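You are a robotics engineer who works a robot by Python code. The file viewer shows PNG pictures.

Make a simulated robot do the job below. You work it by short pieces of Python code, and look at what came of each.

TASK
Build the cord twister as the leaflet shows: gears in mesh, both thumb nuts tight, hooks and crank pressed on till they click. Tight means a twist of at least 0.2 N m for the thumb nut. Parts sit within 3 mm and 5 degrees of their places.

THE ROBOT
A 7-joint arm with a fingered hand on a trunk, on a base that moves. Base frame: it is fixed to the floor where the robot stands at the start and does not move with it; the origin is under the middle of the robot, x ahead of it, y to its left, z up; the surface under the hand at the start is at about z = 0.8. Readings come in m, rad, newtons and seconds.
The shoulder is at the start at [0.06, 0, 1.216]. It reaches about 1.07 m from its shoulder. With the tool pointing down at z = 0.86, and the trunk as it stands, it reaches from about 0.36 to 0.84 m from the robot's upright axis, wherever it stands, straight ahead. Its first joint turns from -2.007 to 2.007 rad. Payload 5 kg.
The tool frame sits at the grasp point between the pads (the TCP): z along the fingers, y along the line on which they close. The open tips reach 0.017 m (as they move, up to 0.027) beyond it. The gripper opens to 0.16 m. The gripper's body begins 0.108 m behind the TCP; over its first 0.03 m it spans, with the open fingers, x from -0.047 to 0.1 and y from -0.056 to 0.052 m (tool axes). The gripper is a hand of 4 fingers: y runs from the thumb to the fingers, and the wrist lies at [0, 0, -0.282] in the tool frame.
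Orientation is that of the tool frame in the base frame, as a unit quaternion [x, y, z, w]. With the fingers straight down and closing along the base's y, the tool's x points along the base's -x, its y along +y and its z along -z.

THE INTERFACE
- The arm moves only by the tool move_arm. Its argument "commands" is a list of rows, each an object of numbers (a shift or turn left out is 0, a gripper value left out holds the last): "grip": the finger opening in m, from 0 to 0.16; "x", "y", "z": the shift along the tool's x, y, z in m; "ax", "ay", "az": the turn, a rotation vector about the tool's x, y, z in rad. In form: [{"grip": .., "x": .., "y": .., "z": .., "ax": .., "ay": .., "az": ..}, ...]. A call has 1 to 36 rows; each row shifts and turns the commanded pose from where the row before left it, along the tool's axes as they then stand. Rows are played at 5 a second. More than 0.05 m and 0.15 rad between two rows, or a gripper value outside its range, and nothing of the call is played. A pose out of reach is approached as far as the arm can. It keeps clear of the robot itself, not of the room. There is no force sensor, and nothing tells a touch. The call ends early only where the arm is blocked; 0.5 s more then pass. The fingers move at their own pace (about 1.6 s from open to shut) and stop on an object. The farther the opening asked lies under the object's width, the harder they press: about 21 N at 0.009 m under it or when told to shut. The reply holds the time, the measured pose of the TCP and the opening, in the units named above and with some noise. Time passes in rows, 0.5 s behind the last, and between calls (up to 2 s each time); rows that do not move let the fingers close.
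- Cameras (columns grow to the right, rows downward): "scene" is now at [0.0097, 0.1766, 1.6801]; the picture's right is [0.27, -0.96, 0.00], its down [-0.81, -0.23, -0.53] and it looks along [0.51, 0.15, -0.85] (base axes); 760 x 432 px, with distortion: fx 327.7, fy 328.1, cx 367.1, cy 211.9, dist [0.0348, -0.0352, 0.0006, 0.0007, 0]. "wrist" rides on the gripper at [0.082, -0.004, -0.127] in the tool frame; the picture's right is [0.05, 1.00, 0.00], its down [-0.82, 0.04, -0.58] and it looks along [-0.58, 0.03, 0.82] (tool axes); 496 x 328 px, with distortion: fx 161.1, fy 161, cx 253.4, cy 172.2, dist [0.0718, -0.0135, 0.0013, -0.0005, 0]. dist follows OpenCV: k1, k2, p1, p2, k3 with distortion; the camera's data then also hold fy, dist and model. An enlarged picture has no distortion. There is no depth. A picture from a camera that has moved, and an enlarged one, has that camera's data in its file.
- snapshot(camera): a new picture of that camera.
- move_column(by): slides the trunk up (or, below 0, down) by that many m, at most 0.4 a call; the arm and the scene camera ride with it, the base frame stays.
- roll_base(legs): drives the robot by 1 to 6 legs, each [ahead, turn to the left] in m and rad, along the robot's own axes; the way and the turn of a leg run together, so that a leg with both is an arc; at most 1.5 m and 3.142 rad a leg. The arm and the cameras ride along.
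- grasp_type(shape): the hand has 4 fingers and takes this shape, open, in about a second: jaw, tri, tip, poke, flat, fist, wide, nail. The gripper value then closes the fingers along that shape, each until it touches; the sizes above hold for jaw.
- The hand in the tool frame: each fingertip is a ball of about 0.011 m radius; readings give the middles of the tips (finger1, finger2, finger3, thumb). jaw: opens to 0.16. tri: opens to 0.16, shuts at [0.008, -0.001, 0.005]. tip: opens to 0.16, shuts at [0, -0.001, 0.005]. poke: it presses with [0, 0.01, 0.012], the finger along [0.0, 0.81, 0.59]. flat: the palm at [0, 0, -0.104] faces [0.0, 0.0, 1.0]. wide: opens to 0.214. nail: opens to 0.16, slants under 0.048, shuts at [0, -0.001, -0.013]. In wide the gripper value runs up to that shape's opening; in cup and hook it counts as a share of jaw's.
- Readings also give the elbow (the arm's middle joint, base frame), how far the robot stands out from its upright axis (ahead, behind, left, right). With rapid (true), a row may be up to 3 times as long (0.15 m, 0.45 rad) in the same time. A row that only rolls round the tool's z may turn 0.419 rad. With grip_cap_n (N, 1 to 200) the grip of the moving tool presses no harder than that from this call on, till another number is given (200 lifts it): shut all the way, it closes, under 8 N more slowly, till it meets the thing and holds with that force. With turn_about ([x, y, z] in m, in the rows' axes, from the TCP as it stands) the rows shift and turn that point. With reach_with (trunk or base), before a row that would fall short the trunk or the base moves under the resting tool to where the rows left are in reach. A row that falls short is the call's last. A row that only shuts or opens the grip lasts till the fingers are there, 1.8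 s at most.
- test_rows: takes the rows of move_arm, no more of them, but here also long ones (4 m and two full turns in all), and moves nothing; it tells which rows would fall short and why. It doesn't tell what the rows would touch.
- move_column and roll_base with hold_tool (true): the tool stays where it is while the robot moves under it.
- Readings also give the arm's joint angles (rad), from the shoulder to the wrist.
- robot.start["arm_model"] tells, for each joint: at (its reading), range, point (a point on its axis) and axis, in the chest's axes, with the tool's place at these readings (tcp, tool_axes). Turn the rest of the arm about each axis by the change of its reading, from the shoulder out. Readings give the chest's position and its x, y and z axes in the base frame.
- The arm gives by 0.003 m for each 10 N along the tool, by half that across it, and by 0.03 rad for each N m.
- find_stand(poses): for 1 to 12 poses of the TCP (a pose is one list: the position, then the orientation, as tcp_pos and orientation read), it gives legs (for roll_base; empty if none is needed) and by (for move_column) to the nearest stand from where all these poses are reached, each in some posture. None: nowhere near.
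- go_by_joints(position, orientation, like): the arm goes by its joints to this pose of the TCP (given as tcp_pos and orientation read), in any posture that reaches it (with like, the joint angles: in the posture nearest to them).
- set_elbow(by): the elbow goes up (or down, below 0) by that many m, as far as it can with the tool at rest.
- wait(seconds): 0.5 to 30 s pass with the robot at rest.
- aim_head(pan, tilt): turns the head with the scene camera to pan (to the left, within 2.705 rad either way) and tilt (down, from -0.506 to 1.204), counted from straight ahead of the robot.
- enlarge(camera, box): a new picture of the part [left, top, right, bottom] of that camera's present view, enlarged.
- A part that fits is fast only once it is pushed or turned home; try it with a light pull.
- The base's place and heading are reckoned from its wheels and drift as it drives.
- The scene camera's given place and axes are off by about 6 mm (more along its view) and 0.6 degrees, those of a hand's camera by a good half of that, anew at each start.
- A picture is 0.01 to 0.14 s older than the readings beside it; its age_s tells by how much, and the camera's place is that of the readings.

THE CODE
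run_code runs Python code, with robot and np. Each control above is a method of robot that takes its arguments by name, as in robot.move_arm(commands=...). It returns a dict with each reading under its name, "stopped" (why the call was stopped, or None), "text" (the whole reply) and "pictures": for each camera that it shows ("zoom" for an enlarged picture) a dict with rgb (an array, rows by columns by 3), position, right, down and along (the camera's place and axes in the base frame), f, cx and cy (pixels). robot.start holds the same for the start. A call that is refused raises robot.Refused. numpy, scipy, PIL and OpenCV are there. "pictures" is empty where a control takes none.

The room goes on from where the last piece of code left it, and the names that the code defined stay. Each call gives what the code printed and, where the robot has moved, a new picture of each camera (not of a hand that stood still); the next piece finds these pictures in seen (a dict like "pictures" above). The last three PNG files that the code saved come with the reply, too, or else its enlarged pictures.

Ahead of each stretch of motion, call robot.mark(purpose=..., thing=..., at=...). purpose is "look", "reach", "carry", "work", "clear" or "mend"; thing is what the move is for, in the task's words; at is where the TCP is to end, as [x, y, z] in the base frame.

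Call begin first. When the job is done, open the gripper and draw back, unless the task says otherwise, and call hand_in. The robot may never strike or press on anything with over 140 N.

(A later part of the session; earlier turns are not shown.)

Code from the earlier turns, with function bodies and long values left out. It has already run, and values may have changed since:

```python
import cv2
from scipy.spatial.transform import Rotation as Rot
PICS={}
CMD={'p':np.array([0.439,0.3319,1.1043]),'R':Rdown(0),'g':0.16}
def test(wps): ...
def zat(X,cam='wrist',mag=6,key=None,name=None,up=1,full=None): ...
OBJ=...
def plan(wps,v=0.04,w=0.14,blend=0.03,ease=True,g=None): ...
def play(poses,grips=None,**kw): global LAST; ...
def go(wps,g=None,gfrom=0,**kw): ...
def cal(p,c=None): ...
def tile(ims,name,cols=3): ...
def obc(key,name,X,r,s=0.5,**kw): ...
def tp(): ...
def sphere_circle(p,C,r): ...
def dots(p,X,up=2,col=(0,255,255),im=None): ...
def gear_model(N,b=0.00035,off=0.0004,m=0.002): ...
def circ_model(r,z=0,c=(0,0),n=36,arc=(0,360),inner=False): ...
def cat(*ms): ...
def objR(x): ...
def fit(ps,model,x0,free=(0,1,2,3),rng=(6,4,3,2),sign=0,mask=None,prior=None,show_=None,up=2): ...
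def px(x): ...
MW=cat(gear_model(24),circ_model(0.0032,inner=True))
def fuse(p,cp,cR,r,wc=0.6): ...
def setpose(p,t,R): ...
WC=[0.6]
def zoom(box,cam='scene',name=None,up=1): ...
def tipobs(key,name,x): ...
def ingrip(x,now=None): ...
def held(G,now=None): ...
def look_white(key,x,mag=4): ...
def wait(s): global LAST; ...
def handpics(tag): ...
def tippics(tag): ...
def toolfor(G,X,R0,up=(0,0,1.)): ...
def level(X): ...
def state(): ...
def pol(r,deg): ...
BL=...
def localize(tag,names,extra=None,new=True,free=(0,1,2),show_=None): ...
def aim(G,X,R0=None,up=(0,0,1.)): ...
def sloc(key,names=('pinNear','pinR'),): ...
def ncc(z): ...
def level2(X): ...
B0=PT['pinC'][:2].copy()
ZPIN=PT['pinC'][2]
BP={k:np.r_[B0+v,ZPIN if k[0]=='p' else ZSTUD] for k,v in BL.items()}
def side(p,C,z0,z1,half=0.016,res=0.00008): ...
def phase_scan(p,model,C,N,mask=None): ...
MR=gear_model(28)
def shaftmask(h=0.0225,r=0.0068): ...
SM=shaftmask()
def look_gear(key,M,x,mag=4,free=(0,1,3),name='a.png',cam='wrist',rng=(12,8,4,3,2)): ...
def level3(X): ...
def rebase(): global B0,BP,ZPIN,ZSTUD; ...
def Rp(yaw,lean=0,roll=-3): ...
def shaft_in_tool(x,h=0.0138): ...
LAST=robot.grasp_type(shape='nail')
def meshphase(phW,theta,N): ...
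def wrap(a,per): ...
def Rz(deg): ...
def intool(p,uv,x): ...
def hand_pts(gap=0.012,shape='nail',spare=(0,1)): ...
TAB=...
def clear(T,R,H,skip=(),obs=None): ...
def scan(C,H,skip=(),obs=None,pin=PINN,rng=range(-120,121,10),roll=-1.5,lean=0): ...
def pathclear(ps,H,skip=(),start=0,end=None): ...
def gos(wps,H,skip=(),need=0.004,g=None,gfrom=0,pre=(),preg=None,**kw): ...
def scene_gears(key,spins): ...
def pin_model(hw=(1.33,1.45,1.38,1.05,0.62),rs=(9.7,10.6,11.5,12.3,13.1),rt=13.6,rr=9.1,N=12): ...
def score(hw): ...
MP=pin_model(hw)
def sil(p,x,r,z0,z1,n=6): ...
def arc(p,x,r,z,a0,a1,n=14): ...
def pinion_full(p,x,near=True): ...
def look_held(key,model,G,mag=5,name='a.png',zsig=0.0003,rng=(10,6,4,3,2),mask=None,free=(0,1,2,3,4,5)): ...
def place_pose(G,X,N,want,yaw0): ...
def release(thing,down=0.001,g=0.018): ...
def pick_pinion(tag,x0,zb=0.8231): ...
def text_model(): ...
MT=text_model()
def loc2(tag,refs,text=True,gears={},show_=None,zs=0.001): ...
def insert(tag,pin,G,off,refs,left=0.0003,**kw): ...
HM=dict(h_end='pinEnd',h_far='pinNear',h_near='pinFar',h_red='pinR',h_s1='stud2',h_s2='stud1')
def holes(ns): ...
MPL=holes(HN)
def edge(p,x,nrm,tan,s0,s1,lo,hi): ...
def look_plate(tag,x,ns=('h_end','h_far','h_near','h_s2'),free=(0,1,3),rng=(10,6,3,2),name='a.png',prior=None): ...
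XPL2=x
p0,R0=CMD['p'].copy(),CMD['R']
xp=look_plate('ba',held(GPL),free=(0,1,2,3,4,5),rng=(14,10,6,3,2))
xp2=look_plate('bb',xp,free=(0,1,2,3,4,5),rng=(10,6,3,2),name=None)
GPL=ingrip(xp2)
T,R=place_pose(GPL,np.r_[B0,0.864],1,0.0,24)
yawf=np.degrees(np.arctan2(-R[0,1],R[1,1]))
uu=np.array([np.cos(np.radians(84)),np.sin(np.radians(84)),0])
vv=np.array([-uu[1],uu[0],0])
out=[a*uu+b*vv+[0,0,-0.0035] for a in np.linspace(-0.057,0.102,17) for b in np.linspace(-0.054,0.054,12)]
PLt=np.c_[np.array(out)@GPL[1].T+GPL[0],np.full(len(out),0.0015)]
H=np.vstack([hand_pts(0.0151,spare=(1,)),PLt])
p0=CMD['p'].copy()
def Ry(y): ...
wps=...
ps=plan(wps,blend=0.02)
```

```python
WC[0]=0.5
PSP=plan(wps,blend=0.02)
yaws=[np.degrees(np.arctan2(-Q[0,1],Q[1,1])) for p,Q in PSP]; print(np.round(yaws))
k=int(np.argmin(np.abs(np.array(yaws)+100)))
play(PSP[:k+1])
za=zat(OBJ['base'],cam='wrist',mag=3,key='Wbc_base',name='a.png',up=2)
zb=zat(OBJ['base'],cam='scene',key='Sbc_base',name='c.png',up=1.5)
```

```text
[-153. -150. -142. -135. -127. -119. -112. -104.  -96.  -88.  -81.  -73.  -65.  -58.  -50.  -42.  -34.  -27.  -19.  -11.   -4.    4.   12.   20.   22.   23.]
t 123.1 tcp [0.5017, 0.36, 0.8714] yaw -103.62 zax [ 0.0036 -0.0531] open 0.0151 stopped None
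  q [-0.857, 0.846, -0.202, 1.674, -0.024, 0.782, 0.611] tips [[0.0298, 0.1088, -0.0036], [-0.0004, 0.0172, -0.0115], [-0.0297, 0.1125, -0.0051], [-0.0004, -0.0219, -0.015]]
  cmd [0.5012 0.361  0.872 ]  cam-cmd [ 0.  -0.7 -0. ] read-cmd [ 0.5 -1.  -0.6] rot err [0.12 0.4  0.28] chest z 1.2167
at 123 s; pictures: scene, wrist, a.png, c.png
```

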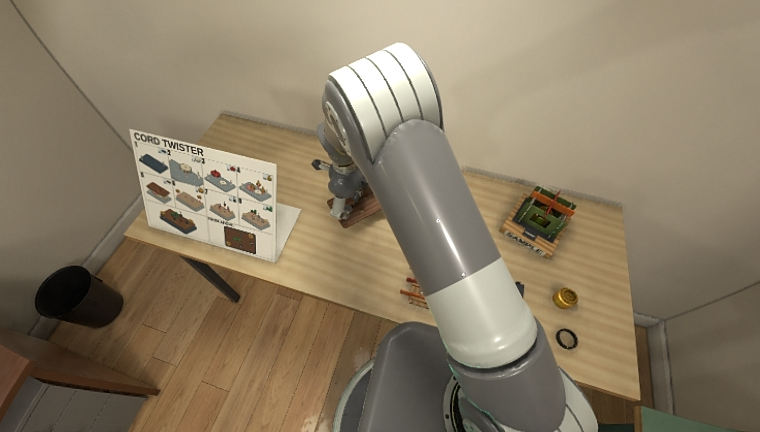

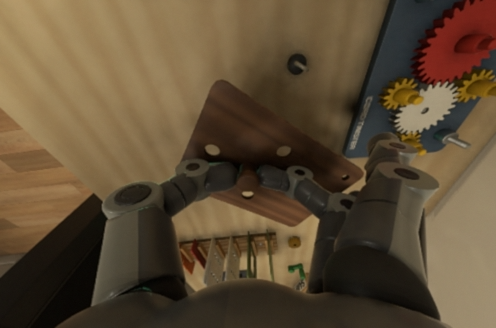

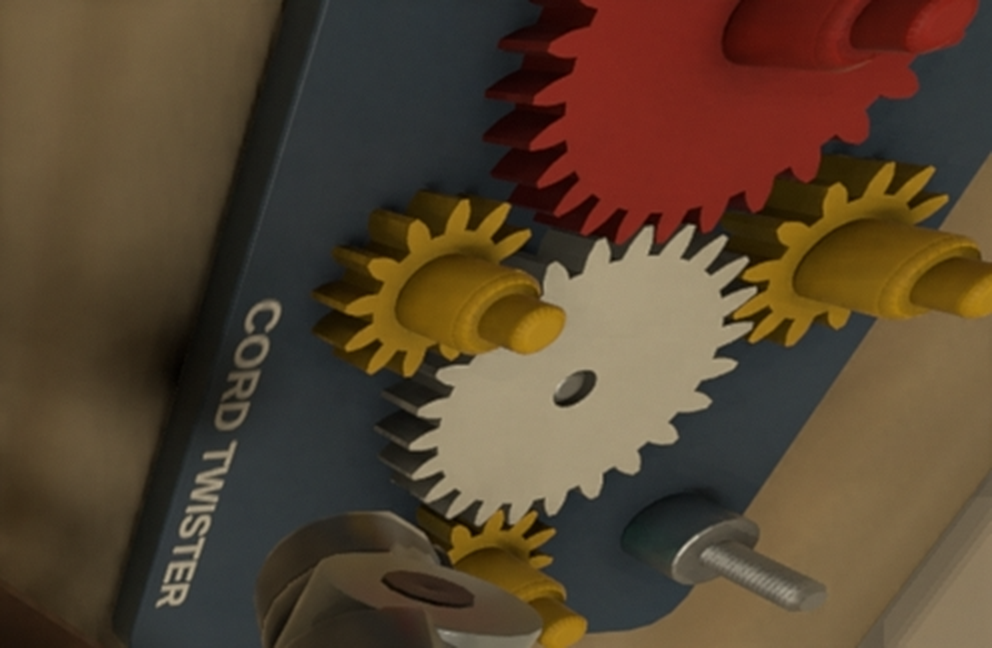

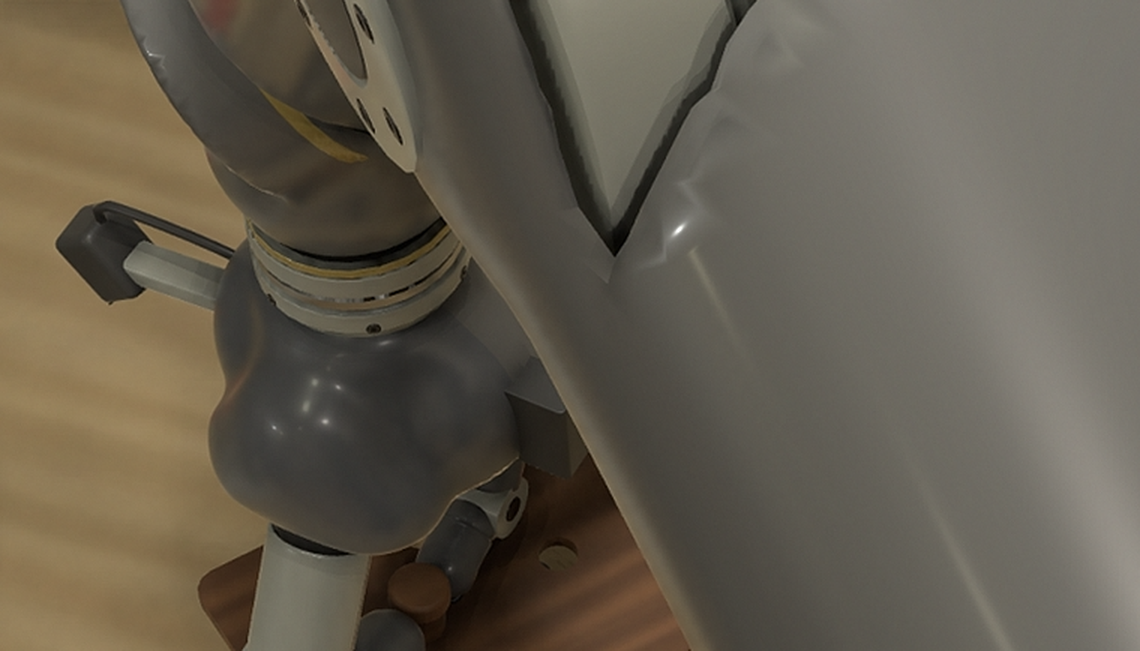

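```python
ims=[]
full=robot.snapshot(camera='wrist')['pictures']['wrist']
for n,s in (('pinC',-1.85),('pinNear',0.4),('pinFar',-0.9),('pinR',-16.1)):
    X=np.r_[BP[n][:2],0.8238]; z=zat(X,key='Wbc_'+n,full=full,mag=6); M={'pinC':MW,'pinR':MR}.get(n,MP); SM.c=X
    x,i=fit(cal(z),M,np.r_[X,np.radians(s)],free=(0,1,3),mask=None if n=='pinC' else SM,rng=(10,6,4,3,2),show_=ims,up=1.4); print(n,((x[:3]-X)*1000).round(2),np.degrees(x[3]).round(1),i)
tile(ims,'a.png',2)
z1=zat(BP['stud2']-[0,0,0.012],key='Wbc_stud2',full=full); z2=zat(OBJ['hook2'],key='Wbc_hook2',full=full)
tile([cv2.resize(np.clip(z['rgb']*1.5,0,255).astype(np.uint8),None,fx=1.5,fy=1.5,interpolation=cv2.INTER_CUBIC) for z in (z1,z2)],'b.png',2)
xp3=look_plate('bc',held(GPL),free=(0,1,2,3,4,5),rng=(10,6,3,2),name='c.png'); print(px(held(GPL)))
```

```text
pinC [-0.03  1.13  0.  ] -1.8 n 289 med 0.59 px inl 0.66
pinNear [-0.07  1.17  0.  ] 0.1 n 118 med 0.39 px inl 0.97
pinFar [-0.07  1.07  0.  ] -0.7 n 119 med 0.45 px inl 0.91
pinR [-0.44  1.43  0.  ] -15.8 n 76 med 0.49 px inl 0.59
bc xyz [499.97 361.59 873.9 ] spin -126.37 tilt [0.49 0.17] n 108 med 0.29 px inl 0.94 in tool [ 0.57 -1.53 -2.09]
xyz [499.94 361.45 873.94] spin -126.45 tilt [0.05 0.16]
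at 123 s; pictures: a.png, b.png, c.png
```

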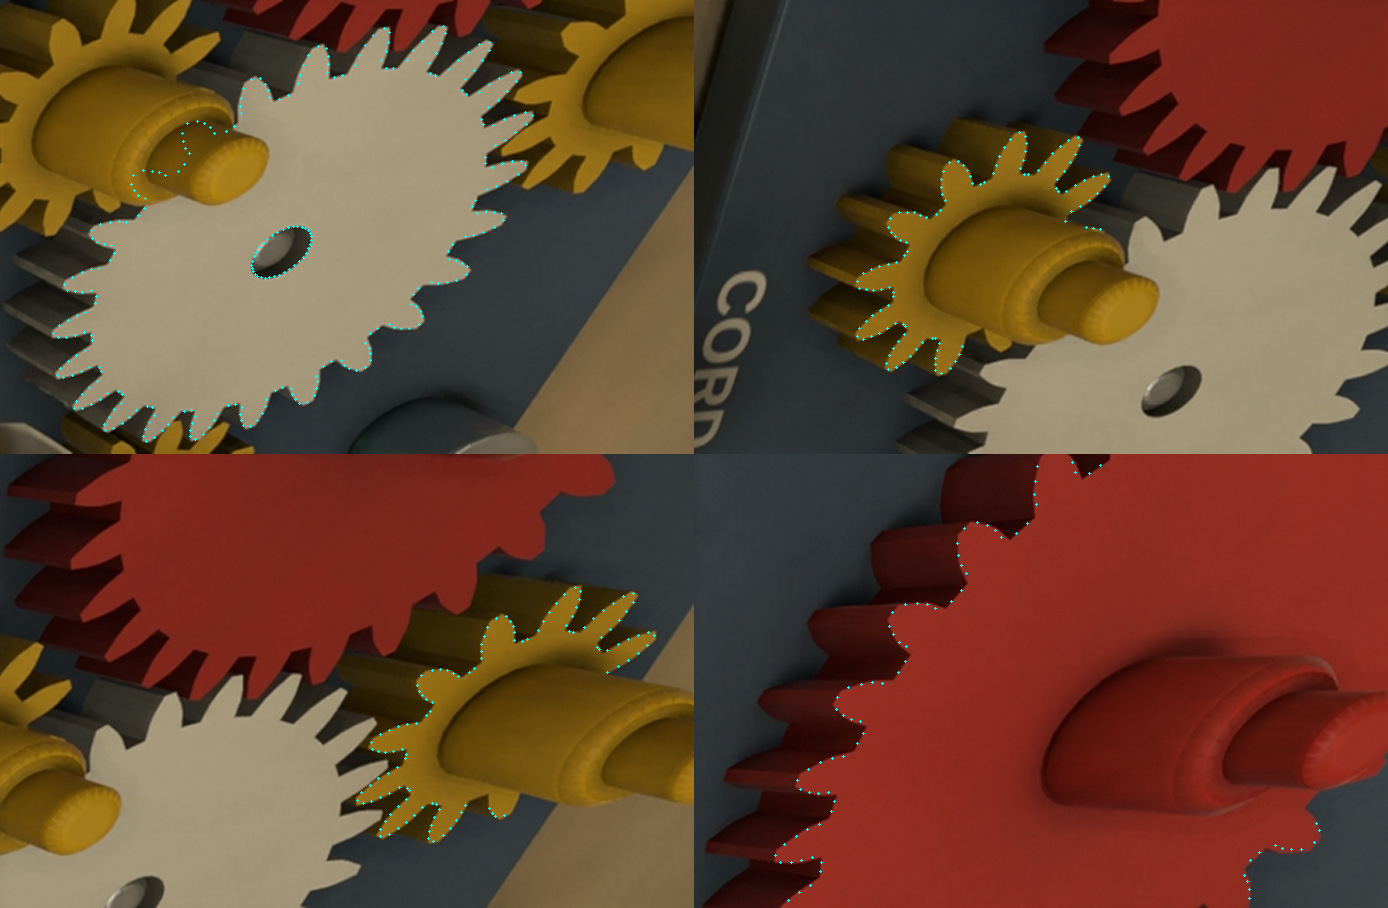

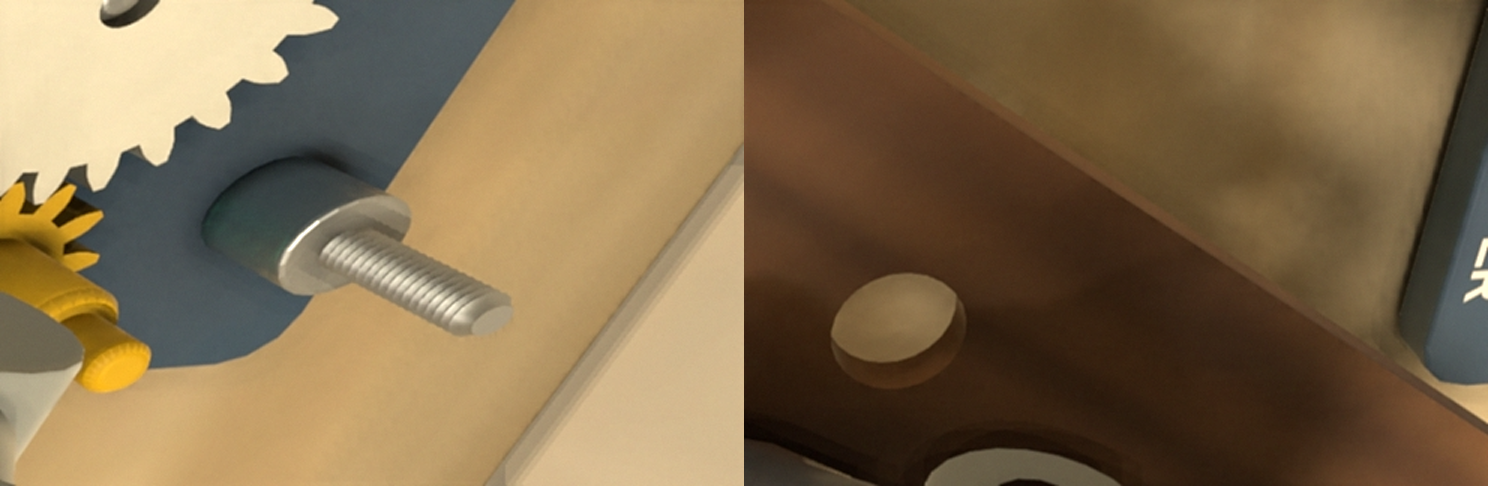

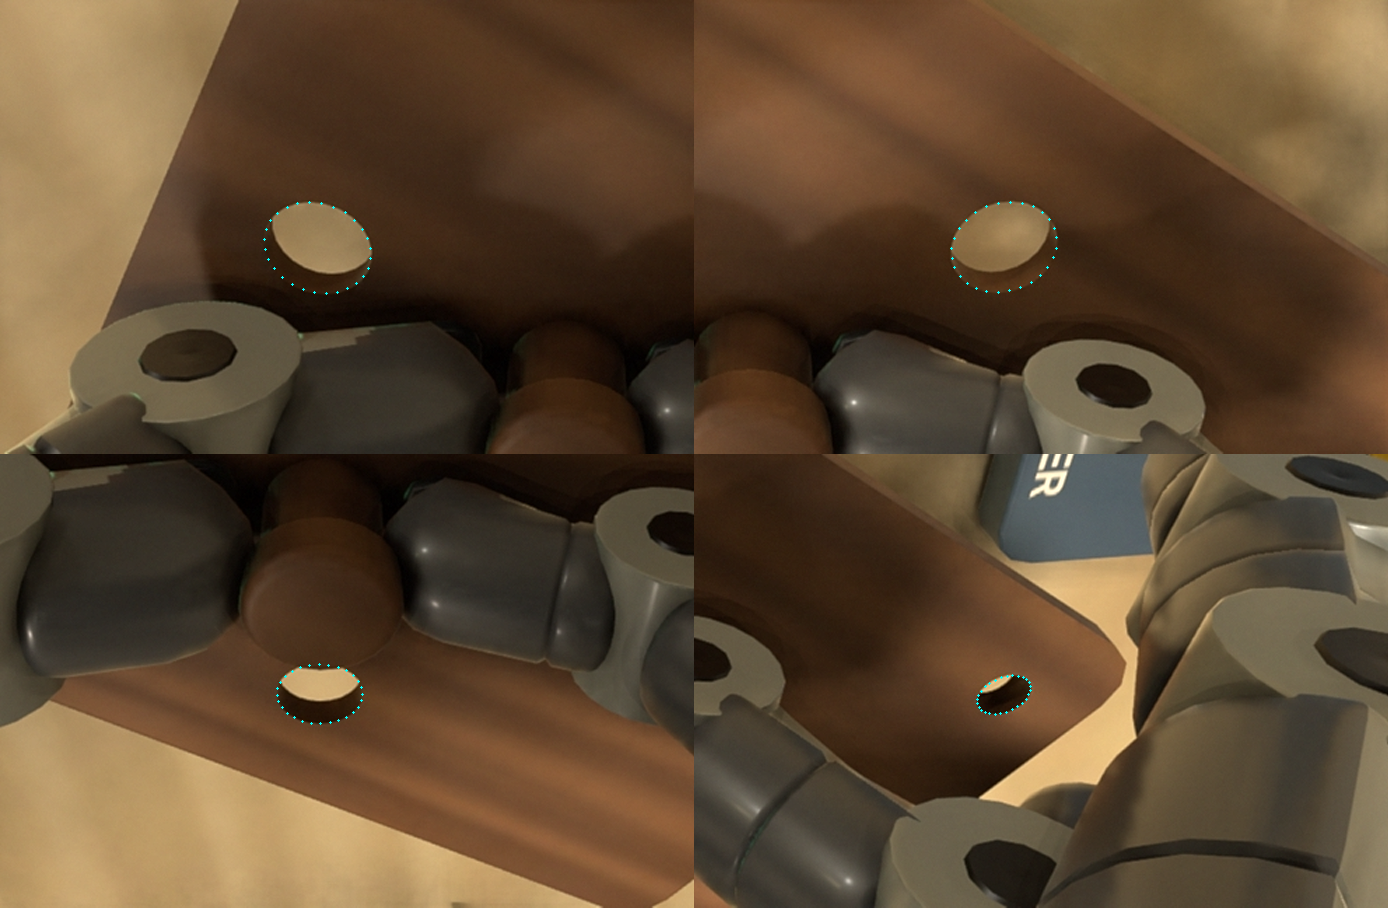

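```python
play(PSP[k+1:])
xp4=look_plate('bd',held(GPL),free=(0,1,2,3,4,5),rng=(10,6,3,2),name='a.png'); print(px(held(GPL)))
zb=zat(OBJ['base'],cam='scene',key='Sbd_base',name='c.png',up=1.5)
za=zat(np.r_[B0,0.85],cam='wrist',mag=2,key='Wbd_base',name='b.png',up=2)
```

```text
t 127.1 tcp [0.6824, 0.3625, 0.8599] yaw 22.76 zax [0.0415 0.0369] open 0.0151 stopped None
  q [-0.358, 1.15, 0.316, 1.089, -0.635, 1.047, -1.545] tips [[0.0298, 0.1088, -0.0036], [-0.0004, 0.0172, -0.0115], [-0.0297, 0.1125, -0.0051], [-0.0004, -0.0219, -0.015]]
  cmd [0.6825 0.3629 0.8619]  cam-cmd [-0.6  0.6 -0.1] read-cmd [-0.1 -0.4 -2. ] rot err [ 0.05 -0.16 -0.11] chest z 1.2167
bd xyz [682.15 361.17 863.44] spin -0.01 tilt [-0.72  0.95] n 106 med 0.16 px inl 0.97 in tool [ 0.76 -1.54 -2.11]
xyz [682.44 361.3  863.47] spin -0.11 tilt [-0.   -0.07]
at 127 s; pictures: scene, wrist, a.png, c.png, b.png
```

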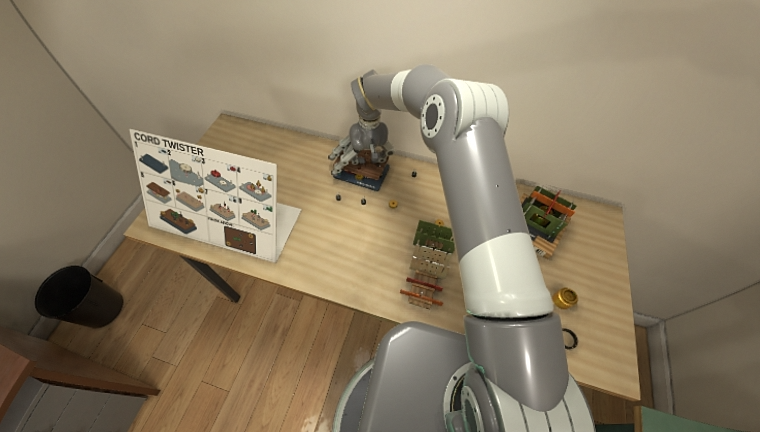

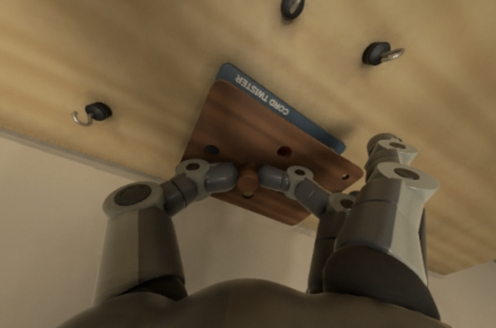

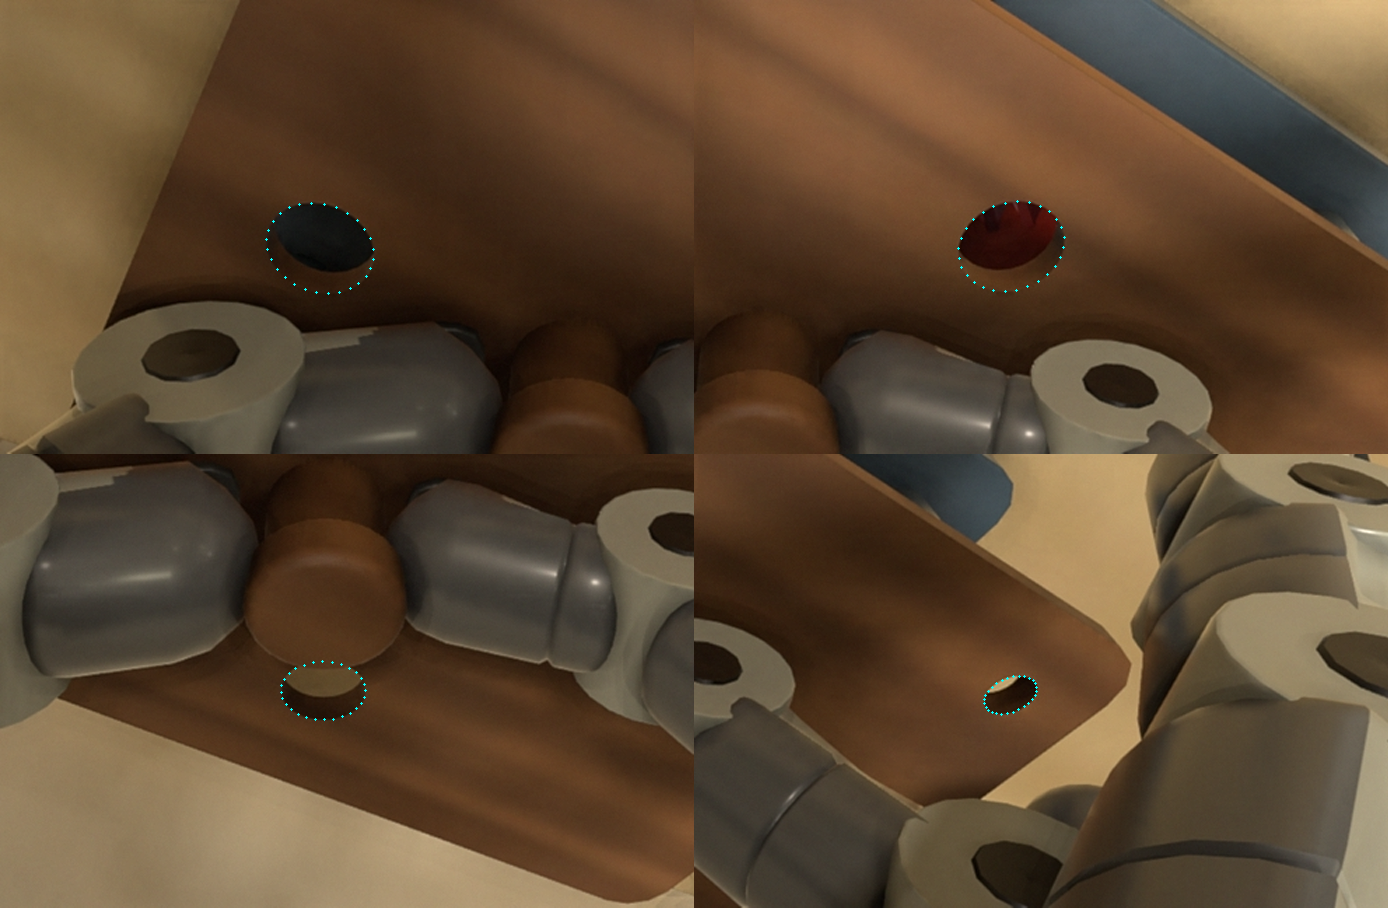

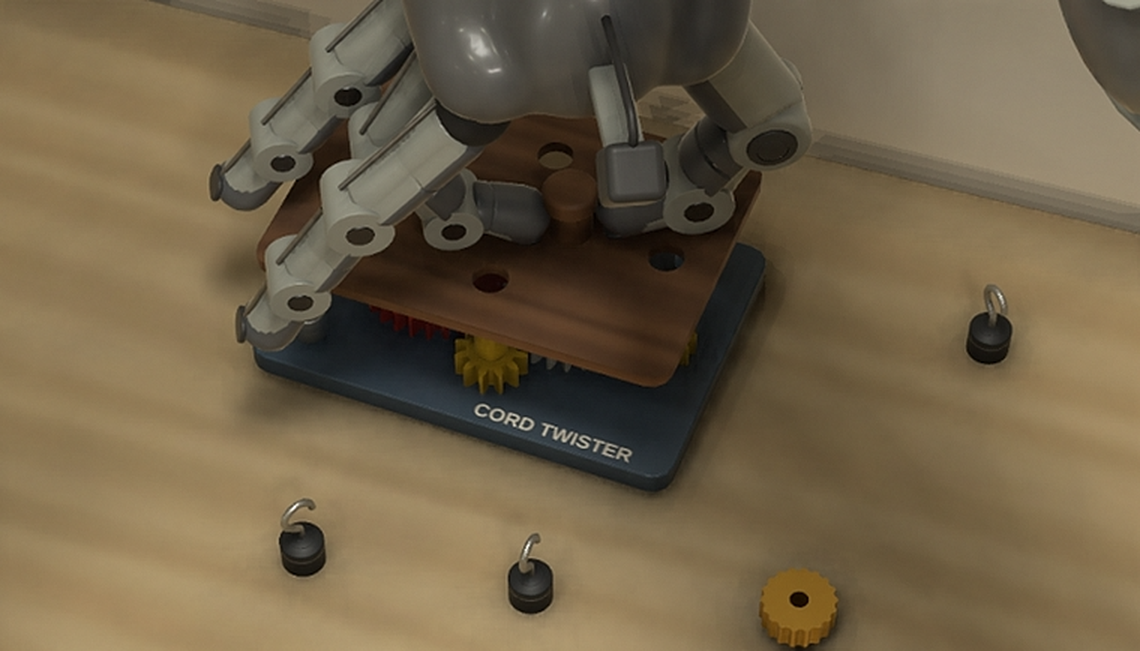

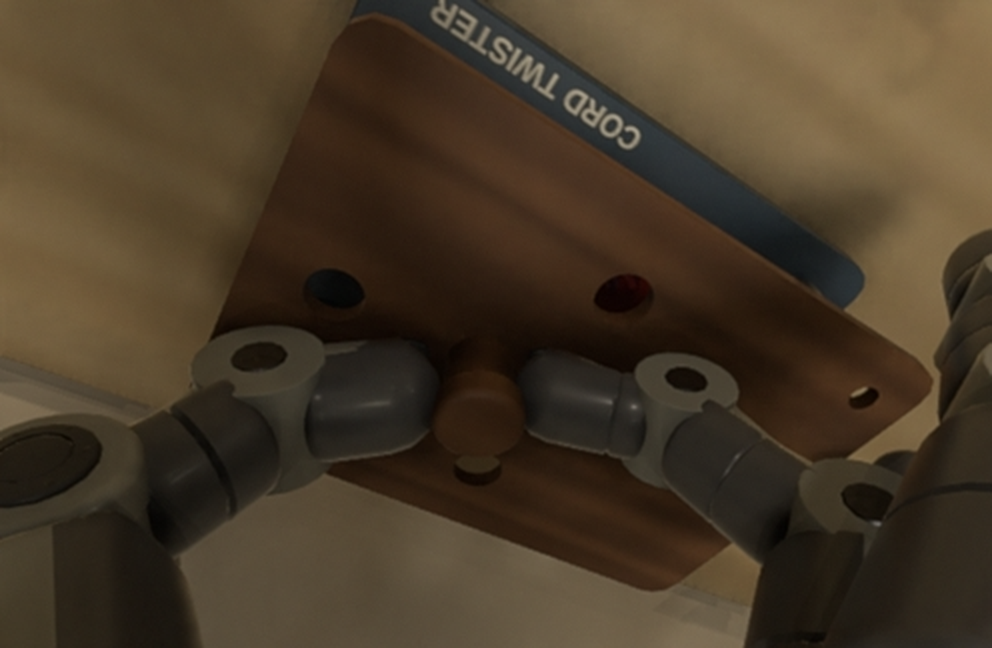

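```python
d=loc2('bd',[],zs=0.0005)
p=cal(PICS['Sbd_base']); ims=[]
xs,i=fit(p,MT,np.r_[B0,ZPIN,0],free=(0,1),rng=(6,4,3,2),show_=ims); print('scene text',(xs[:2]-B0)*1000,i)
xh,i=fit(p,holes(['h_end','h_far','h_near']),xp4,free=(0,1,3),rng=(6,4,3,2),show_=ims); print('scene plate',px(xh),i)
GPL=ingrip(xp4)
T,R=aim(GPL,np.r_[B0+0.5*d[:2],0.8500]); print(T,T-CMD['p'])
go([(T+[0,0,0.005],R,0.004),(T,R,0.003)],ease=False)
xp5=look_plate('be',held(GPL),free=(0,1,2,3,4,5),rng=(10,6,3,2),name='a.png'); print(px(held(GPL)))
d=loc2('be',[],zs=0.0005)
zb=zat(OBJ['base'],cam='scene',key='Sbe_base',name='c.png',up=1.5)
```

```text
base seen shifted by mm [-0.1943  0.6443 -0.4083] n 419 med 0.55 px inl 0.70
scene text [0.828  0.2414] n 220 med 0.18 px inl 0.96
scene plate xyz [683.33 360.78 863.44] spin 0.02 tilt [-0.72  0.95] n 81 med 0.14 px inl 0.90
[0.6829 0.3634 0.8485] [ 0.0004  0.0005 -0.0134]
t 128.2 tcp [0.683, 0.3633, 0.847] yaw 22.78 zax [0.0576 0.0483] open 0.0145 stopped None
  q [-0.354, 1.162, 0.316, 1.103, -0.632, 0.995, -1.52] tips [[0.0297, 0.1096, -0.0017], [-0.0004, 0.0172, -0.0115], [-0.0297, 0.1125, -0.0051], [0.0005, -0.0215, -0.0139]]
  cmd [0.6829 0.3634 0.8485]  cam-cmd [ 0.1  0.2 -0.8] read-cmd [ 0.1 -0.1 -1.5] rot err [-0.07  0.04 -0.12] chest z 1.2167
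be xyz [682.63 361.64 849.9 ] spin 0.18 tilt [0.36 0.44] n 101 med 0.15 px inl 0.94 in tool [ 0.84 -1.45 -2.06]
xyz [682.74 361.59 849.95] spin -0.01 tilt [-0.05  0.06]
base seen shifted by mm [-0.6867  0.2984 -0.1292] n 392 med 0.61 px inl 0.61
at 128 s; pictures: scene, wrist, a.png, c.png
```

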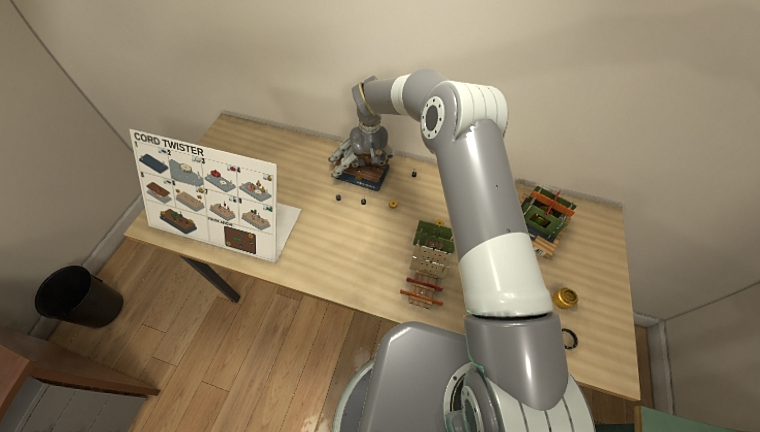

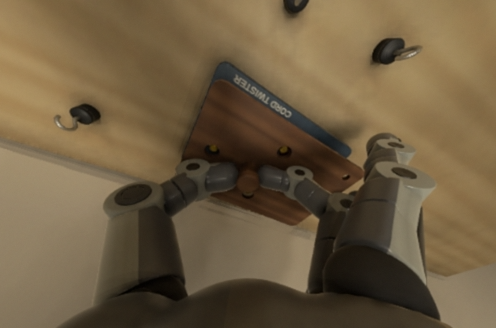

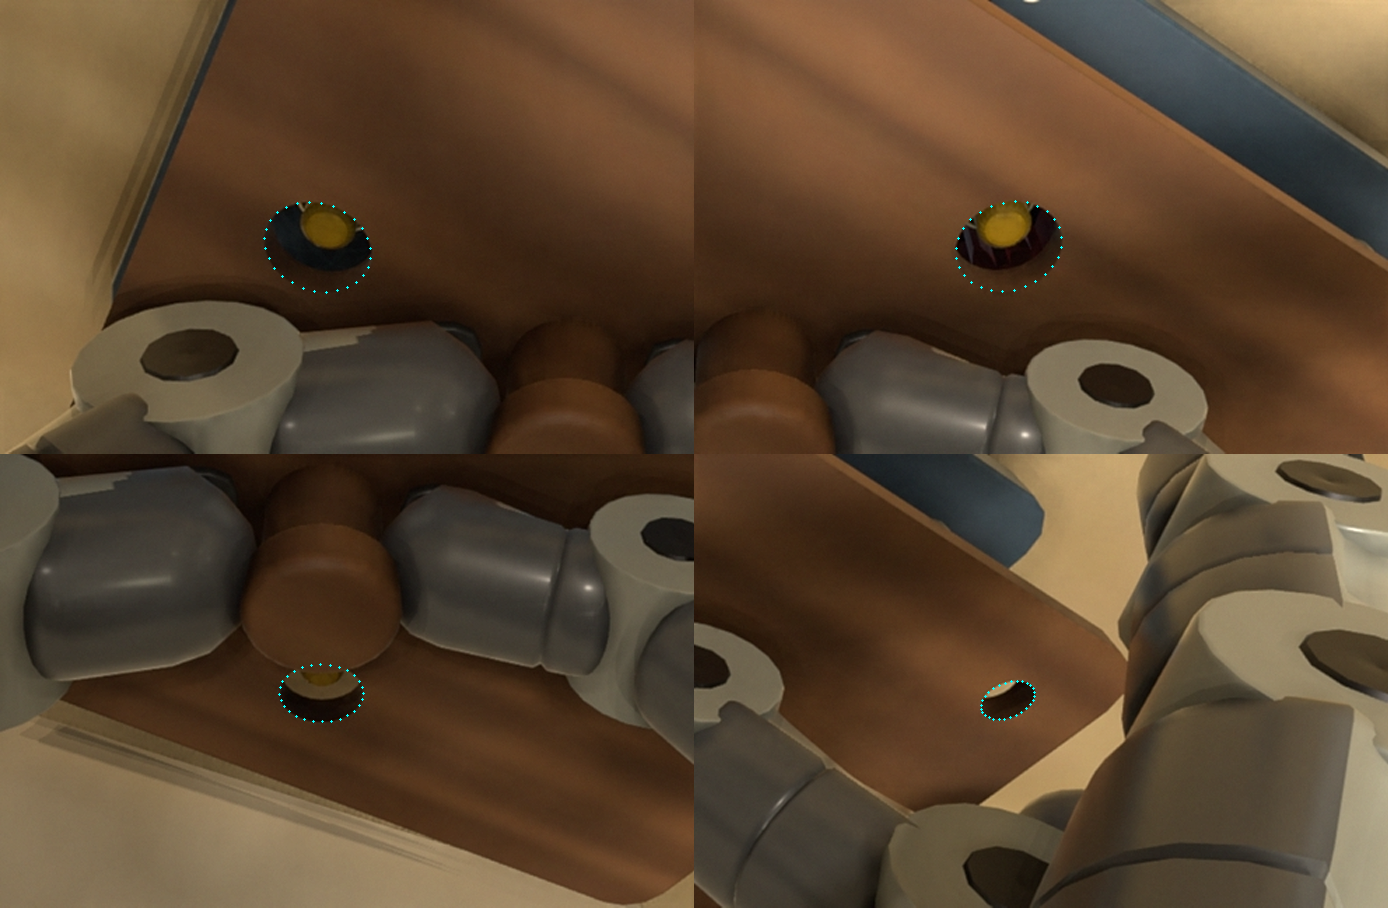

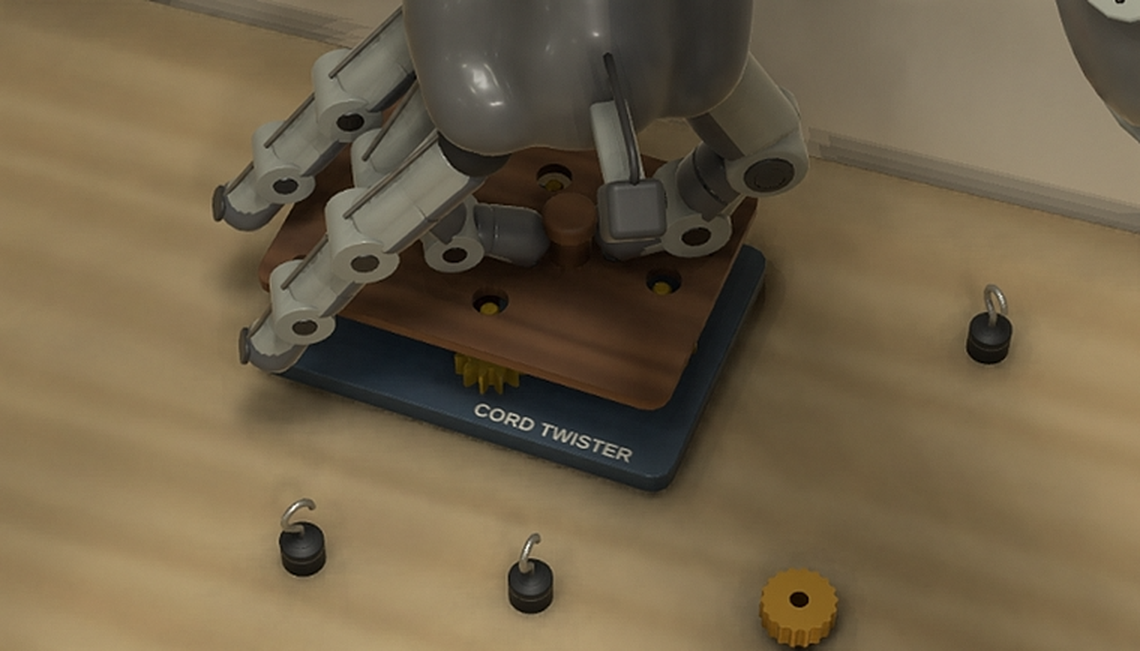

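```python
def pin_offsets(tag,xp,zs=(0.8455,0.846,0.8465)):
    for n in ('h_end','h_far'):
        p=cal(PICS['W%s_%s'%(tag,n)]); Hc=xp[:3]+objR(xp)@np.r_[BL[HM[n]],0]
        x,i=fit(p,lambda p,x:arc(p,x,0.0033,-0.0004,70,290,n=24),np.r_[Hc[:2],0.846,0],free=(0,1),rng=(5,4,3,2),show_=ims,up=2)
        print(n,HM[n],'pin-hole mm',((x[:2]-Hc[:2])*1000).round(2),'pin-BP',((x[:2]-BP[HM[n]][:2])*1000).round(2),i)
ims=[]; pin_offsets('be',xp5)
p=cal(PICS['Sbe_base'])
xh,i=fit(p,holes(['h_end','h_far','h_near']),xp5,free=(0,1,3),rng=(6,4,3,2)); print('scene plate',px(xh),i)
for n in ('pinEnd','pinNear','pinFar'):
    Hc=xh[:3]+objR(xh)@np.r_[BL[n],0]
    x,i=fit(p,lambda p,x:arc(p,x,0.0033,-0.0004,90,270,n=24),np.r_[Hc[:2],0.846,0],free=(0,1),rng=(3,2,2)); print(n,((x[:2]-Hc[:2])*1000).round(2),i)
tile([np.clip(i*1.6,0,255).astype(np.uint8)[200:460,330:650] for i in ims],'a.png',2)
```

```text
h_end pinEnd pin-hole mm [-0.92  0.07] pin-BP [-0.79  0.43] n 24 med 0.16 px inl 0.75
h_far pinNear pin-hole mm [-0.68  0.07] pin-BP [-0.72  0.34] n 24 med 0.36 px inl 0.79
scene plate xyz [684.23 361.56 849.9 ] spin 0.14 tilt [0.36 0.44] n 84 med 0.14 px inl 0.83
pinEnd [-0.92  0.43] n 24 med 0.19 px inl 1.00
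pinNear [-0.67  0.31] n 24 med 0.14 px inl 1.00
pinFar [-0.73 -0.2 ] n 24 med 0.22 px inl 1.00
at 128 s; pictures: a.png
```

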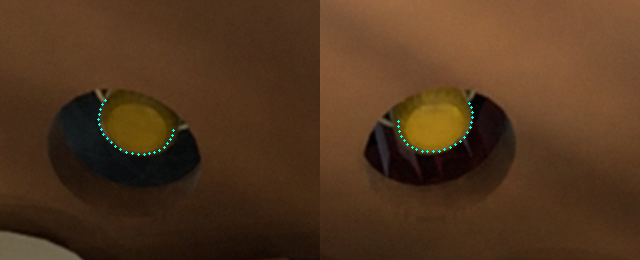

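```python
GPL=ingrip(xp5)
R=Rot.from_rotvec(np.radians([-0.25,-0.3,-0.15])).as_matrix()@CMD['R']
p0=CMD['p']+[-0.00065,0.00005,0]
play([(p0-[0,0,dz],R) for dz in (0.0003,0.0015,0.003,0.005,0.007,0.009)])
xp6=look_plate('bf',held(GPL),free=(0,1,2,3,4,5),rng=(10,6,3,2),name='a.png'); print(px(held(GPL)))
zb=zat(OBJ['base'],cam='scene',key='Sbf_base',name='c.png',up=1.5)
```

```text
t 129.7 tcp [0.6818, 0.3634, 0.8386] yaw 22.78 zax [0.0576 0.0483] open 0.0145 stopped None
  q [-0.358, 1.178, 0.314, 1.1, -0.63, 0.983, -1.513] tips [[0.0296, 0.1069, -0.002], [-0.0004, 0.0172, -0.0115], [-0.0297, 0.1125, -0.0051], [0.0005, -0.0215, -0.0139]]
  cmd [0.6823 0.3634 0.8395]  cam-cmd [ 0.6 -1.5 -1.4] read-cmd [-0.5 -0.  -0.9] rot err [-0.01  0.19 -0.02] chest z 1.2167
bf xyz [681.94 361.53 840.85] spin 0.11 tilt [0.82 0.21] n 100 med 0.26 px inl 0.79 in tool [ 0.77 -1.23 -2.01]
xyz [681.96 361.3  840.89] spin 0.15 tilt [0.18 0.25]
at 130 s; pictures: scene, wrist, a.png, c.png
```

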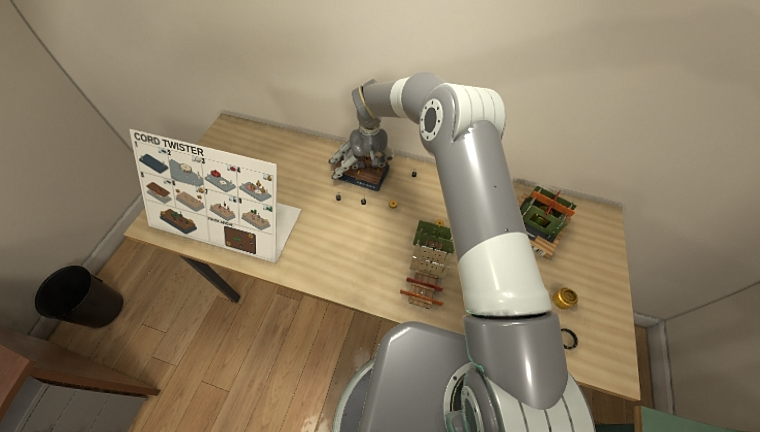

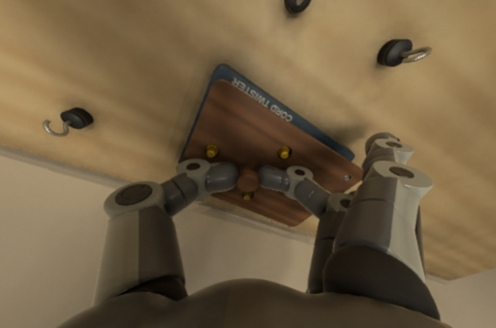

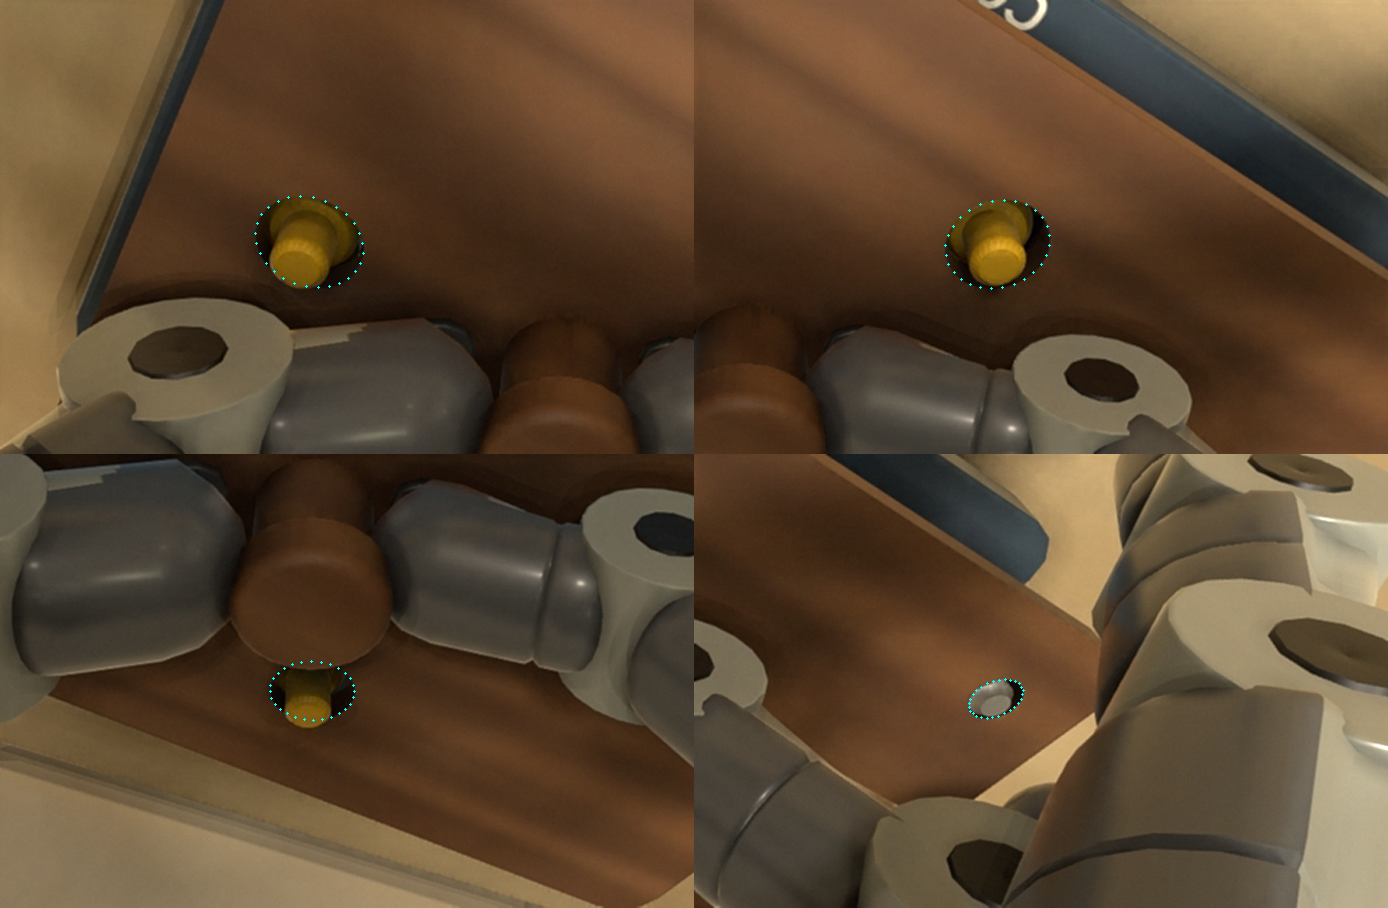

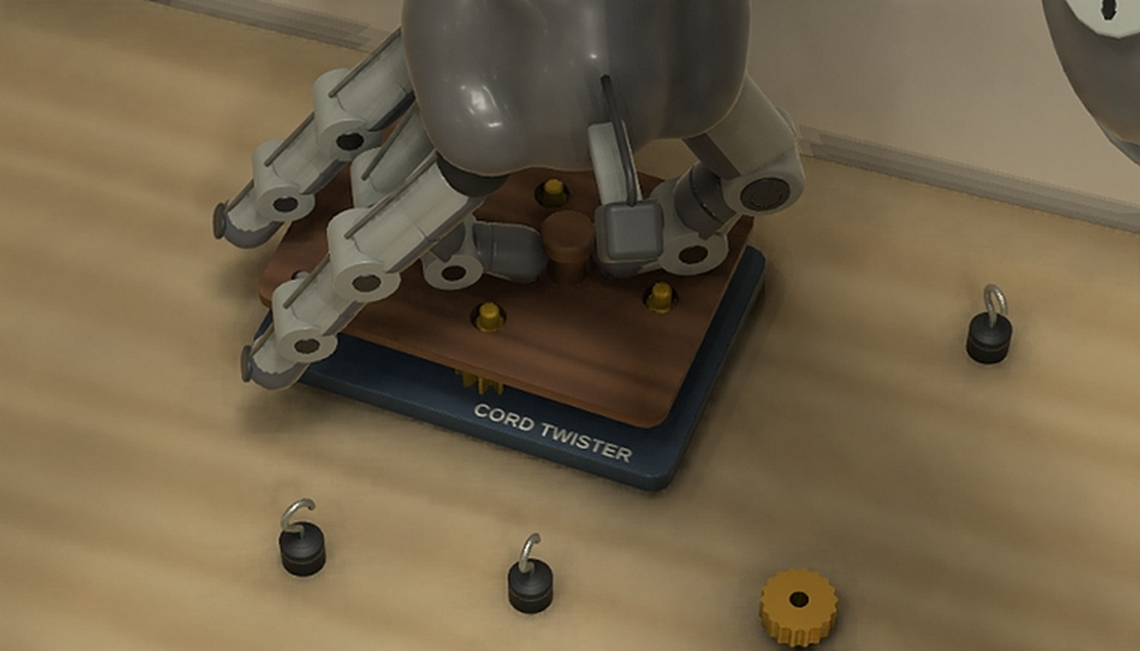

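```python
GPL=ingrip(xp6); WC[0]=0.3
R=Rot.from_rotvec(np.radians([-0.3,-0.1,0])).as_matrix()@CMD['R']
p0=CMD['p']+[0.0001,0.0,0]
play([(p0-[0,0,dz],R) for dz in (0.002,0.0045,0.007,0.009,0.0105,0.0113)])
xp7=look_plate('bg',held(GPL),free=(0,1,2,3,4,5),rng=(10,6,3,2),name='a.png'); print(px(held(GPL)))
zb=zat(OBJ['base'],cam='scene',key='Sbg_base',name='c.png',up=1.5)
```

```text
t 131.1 tcp [0.6812, 0.3622, 0.8282] yaw 22.76 zax [0.0591 0.0404] open 0.0144 stopped None
  q [-0.367, 1.197, 0.305, 1.089, -0.635, 0.974, -1.504] tips [[0.0296, 0.1069, -0.002], [-0.0004, 0.0172, -0.0115], [-0.0297, 0.1125, -0.0051], [0.0005, -0.0215, -0.0139]]
  cmd [0.6824 0.3634 0.8282]  cam-cmd [-0.9  0.2 -0.9] read-cmd [-1.2 -1.2 -0. ] rot err [-0.1   0.22  0.02] chest z 1.2167
bg xyz [681.57 361.65 829.26] spin 0.25 tilt [0.74 0.44] n 84 med 0.51 px inl 0.70 in tool [ 0.52 -1.25 -1.43]
xyz [681.29 361.55 829.83] spin 0.13 tilt [0.45 0.17]
at 131 s; pictures: scene, wrist, a.png, c.png
```

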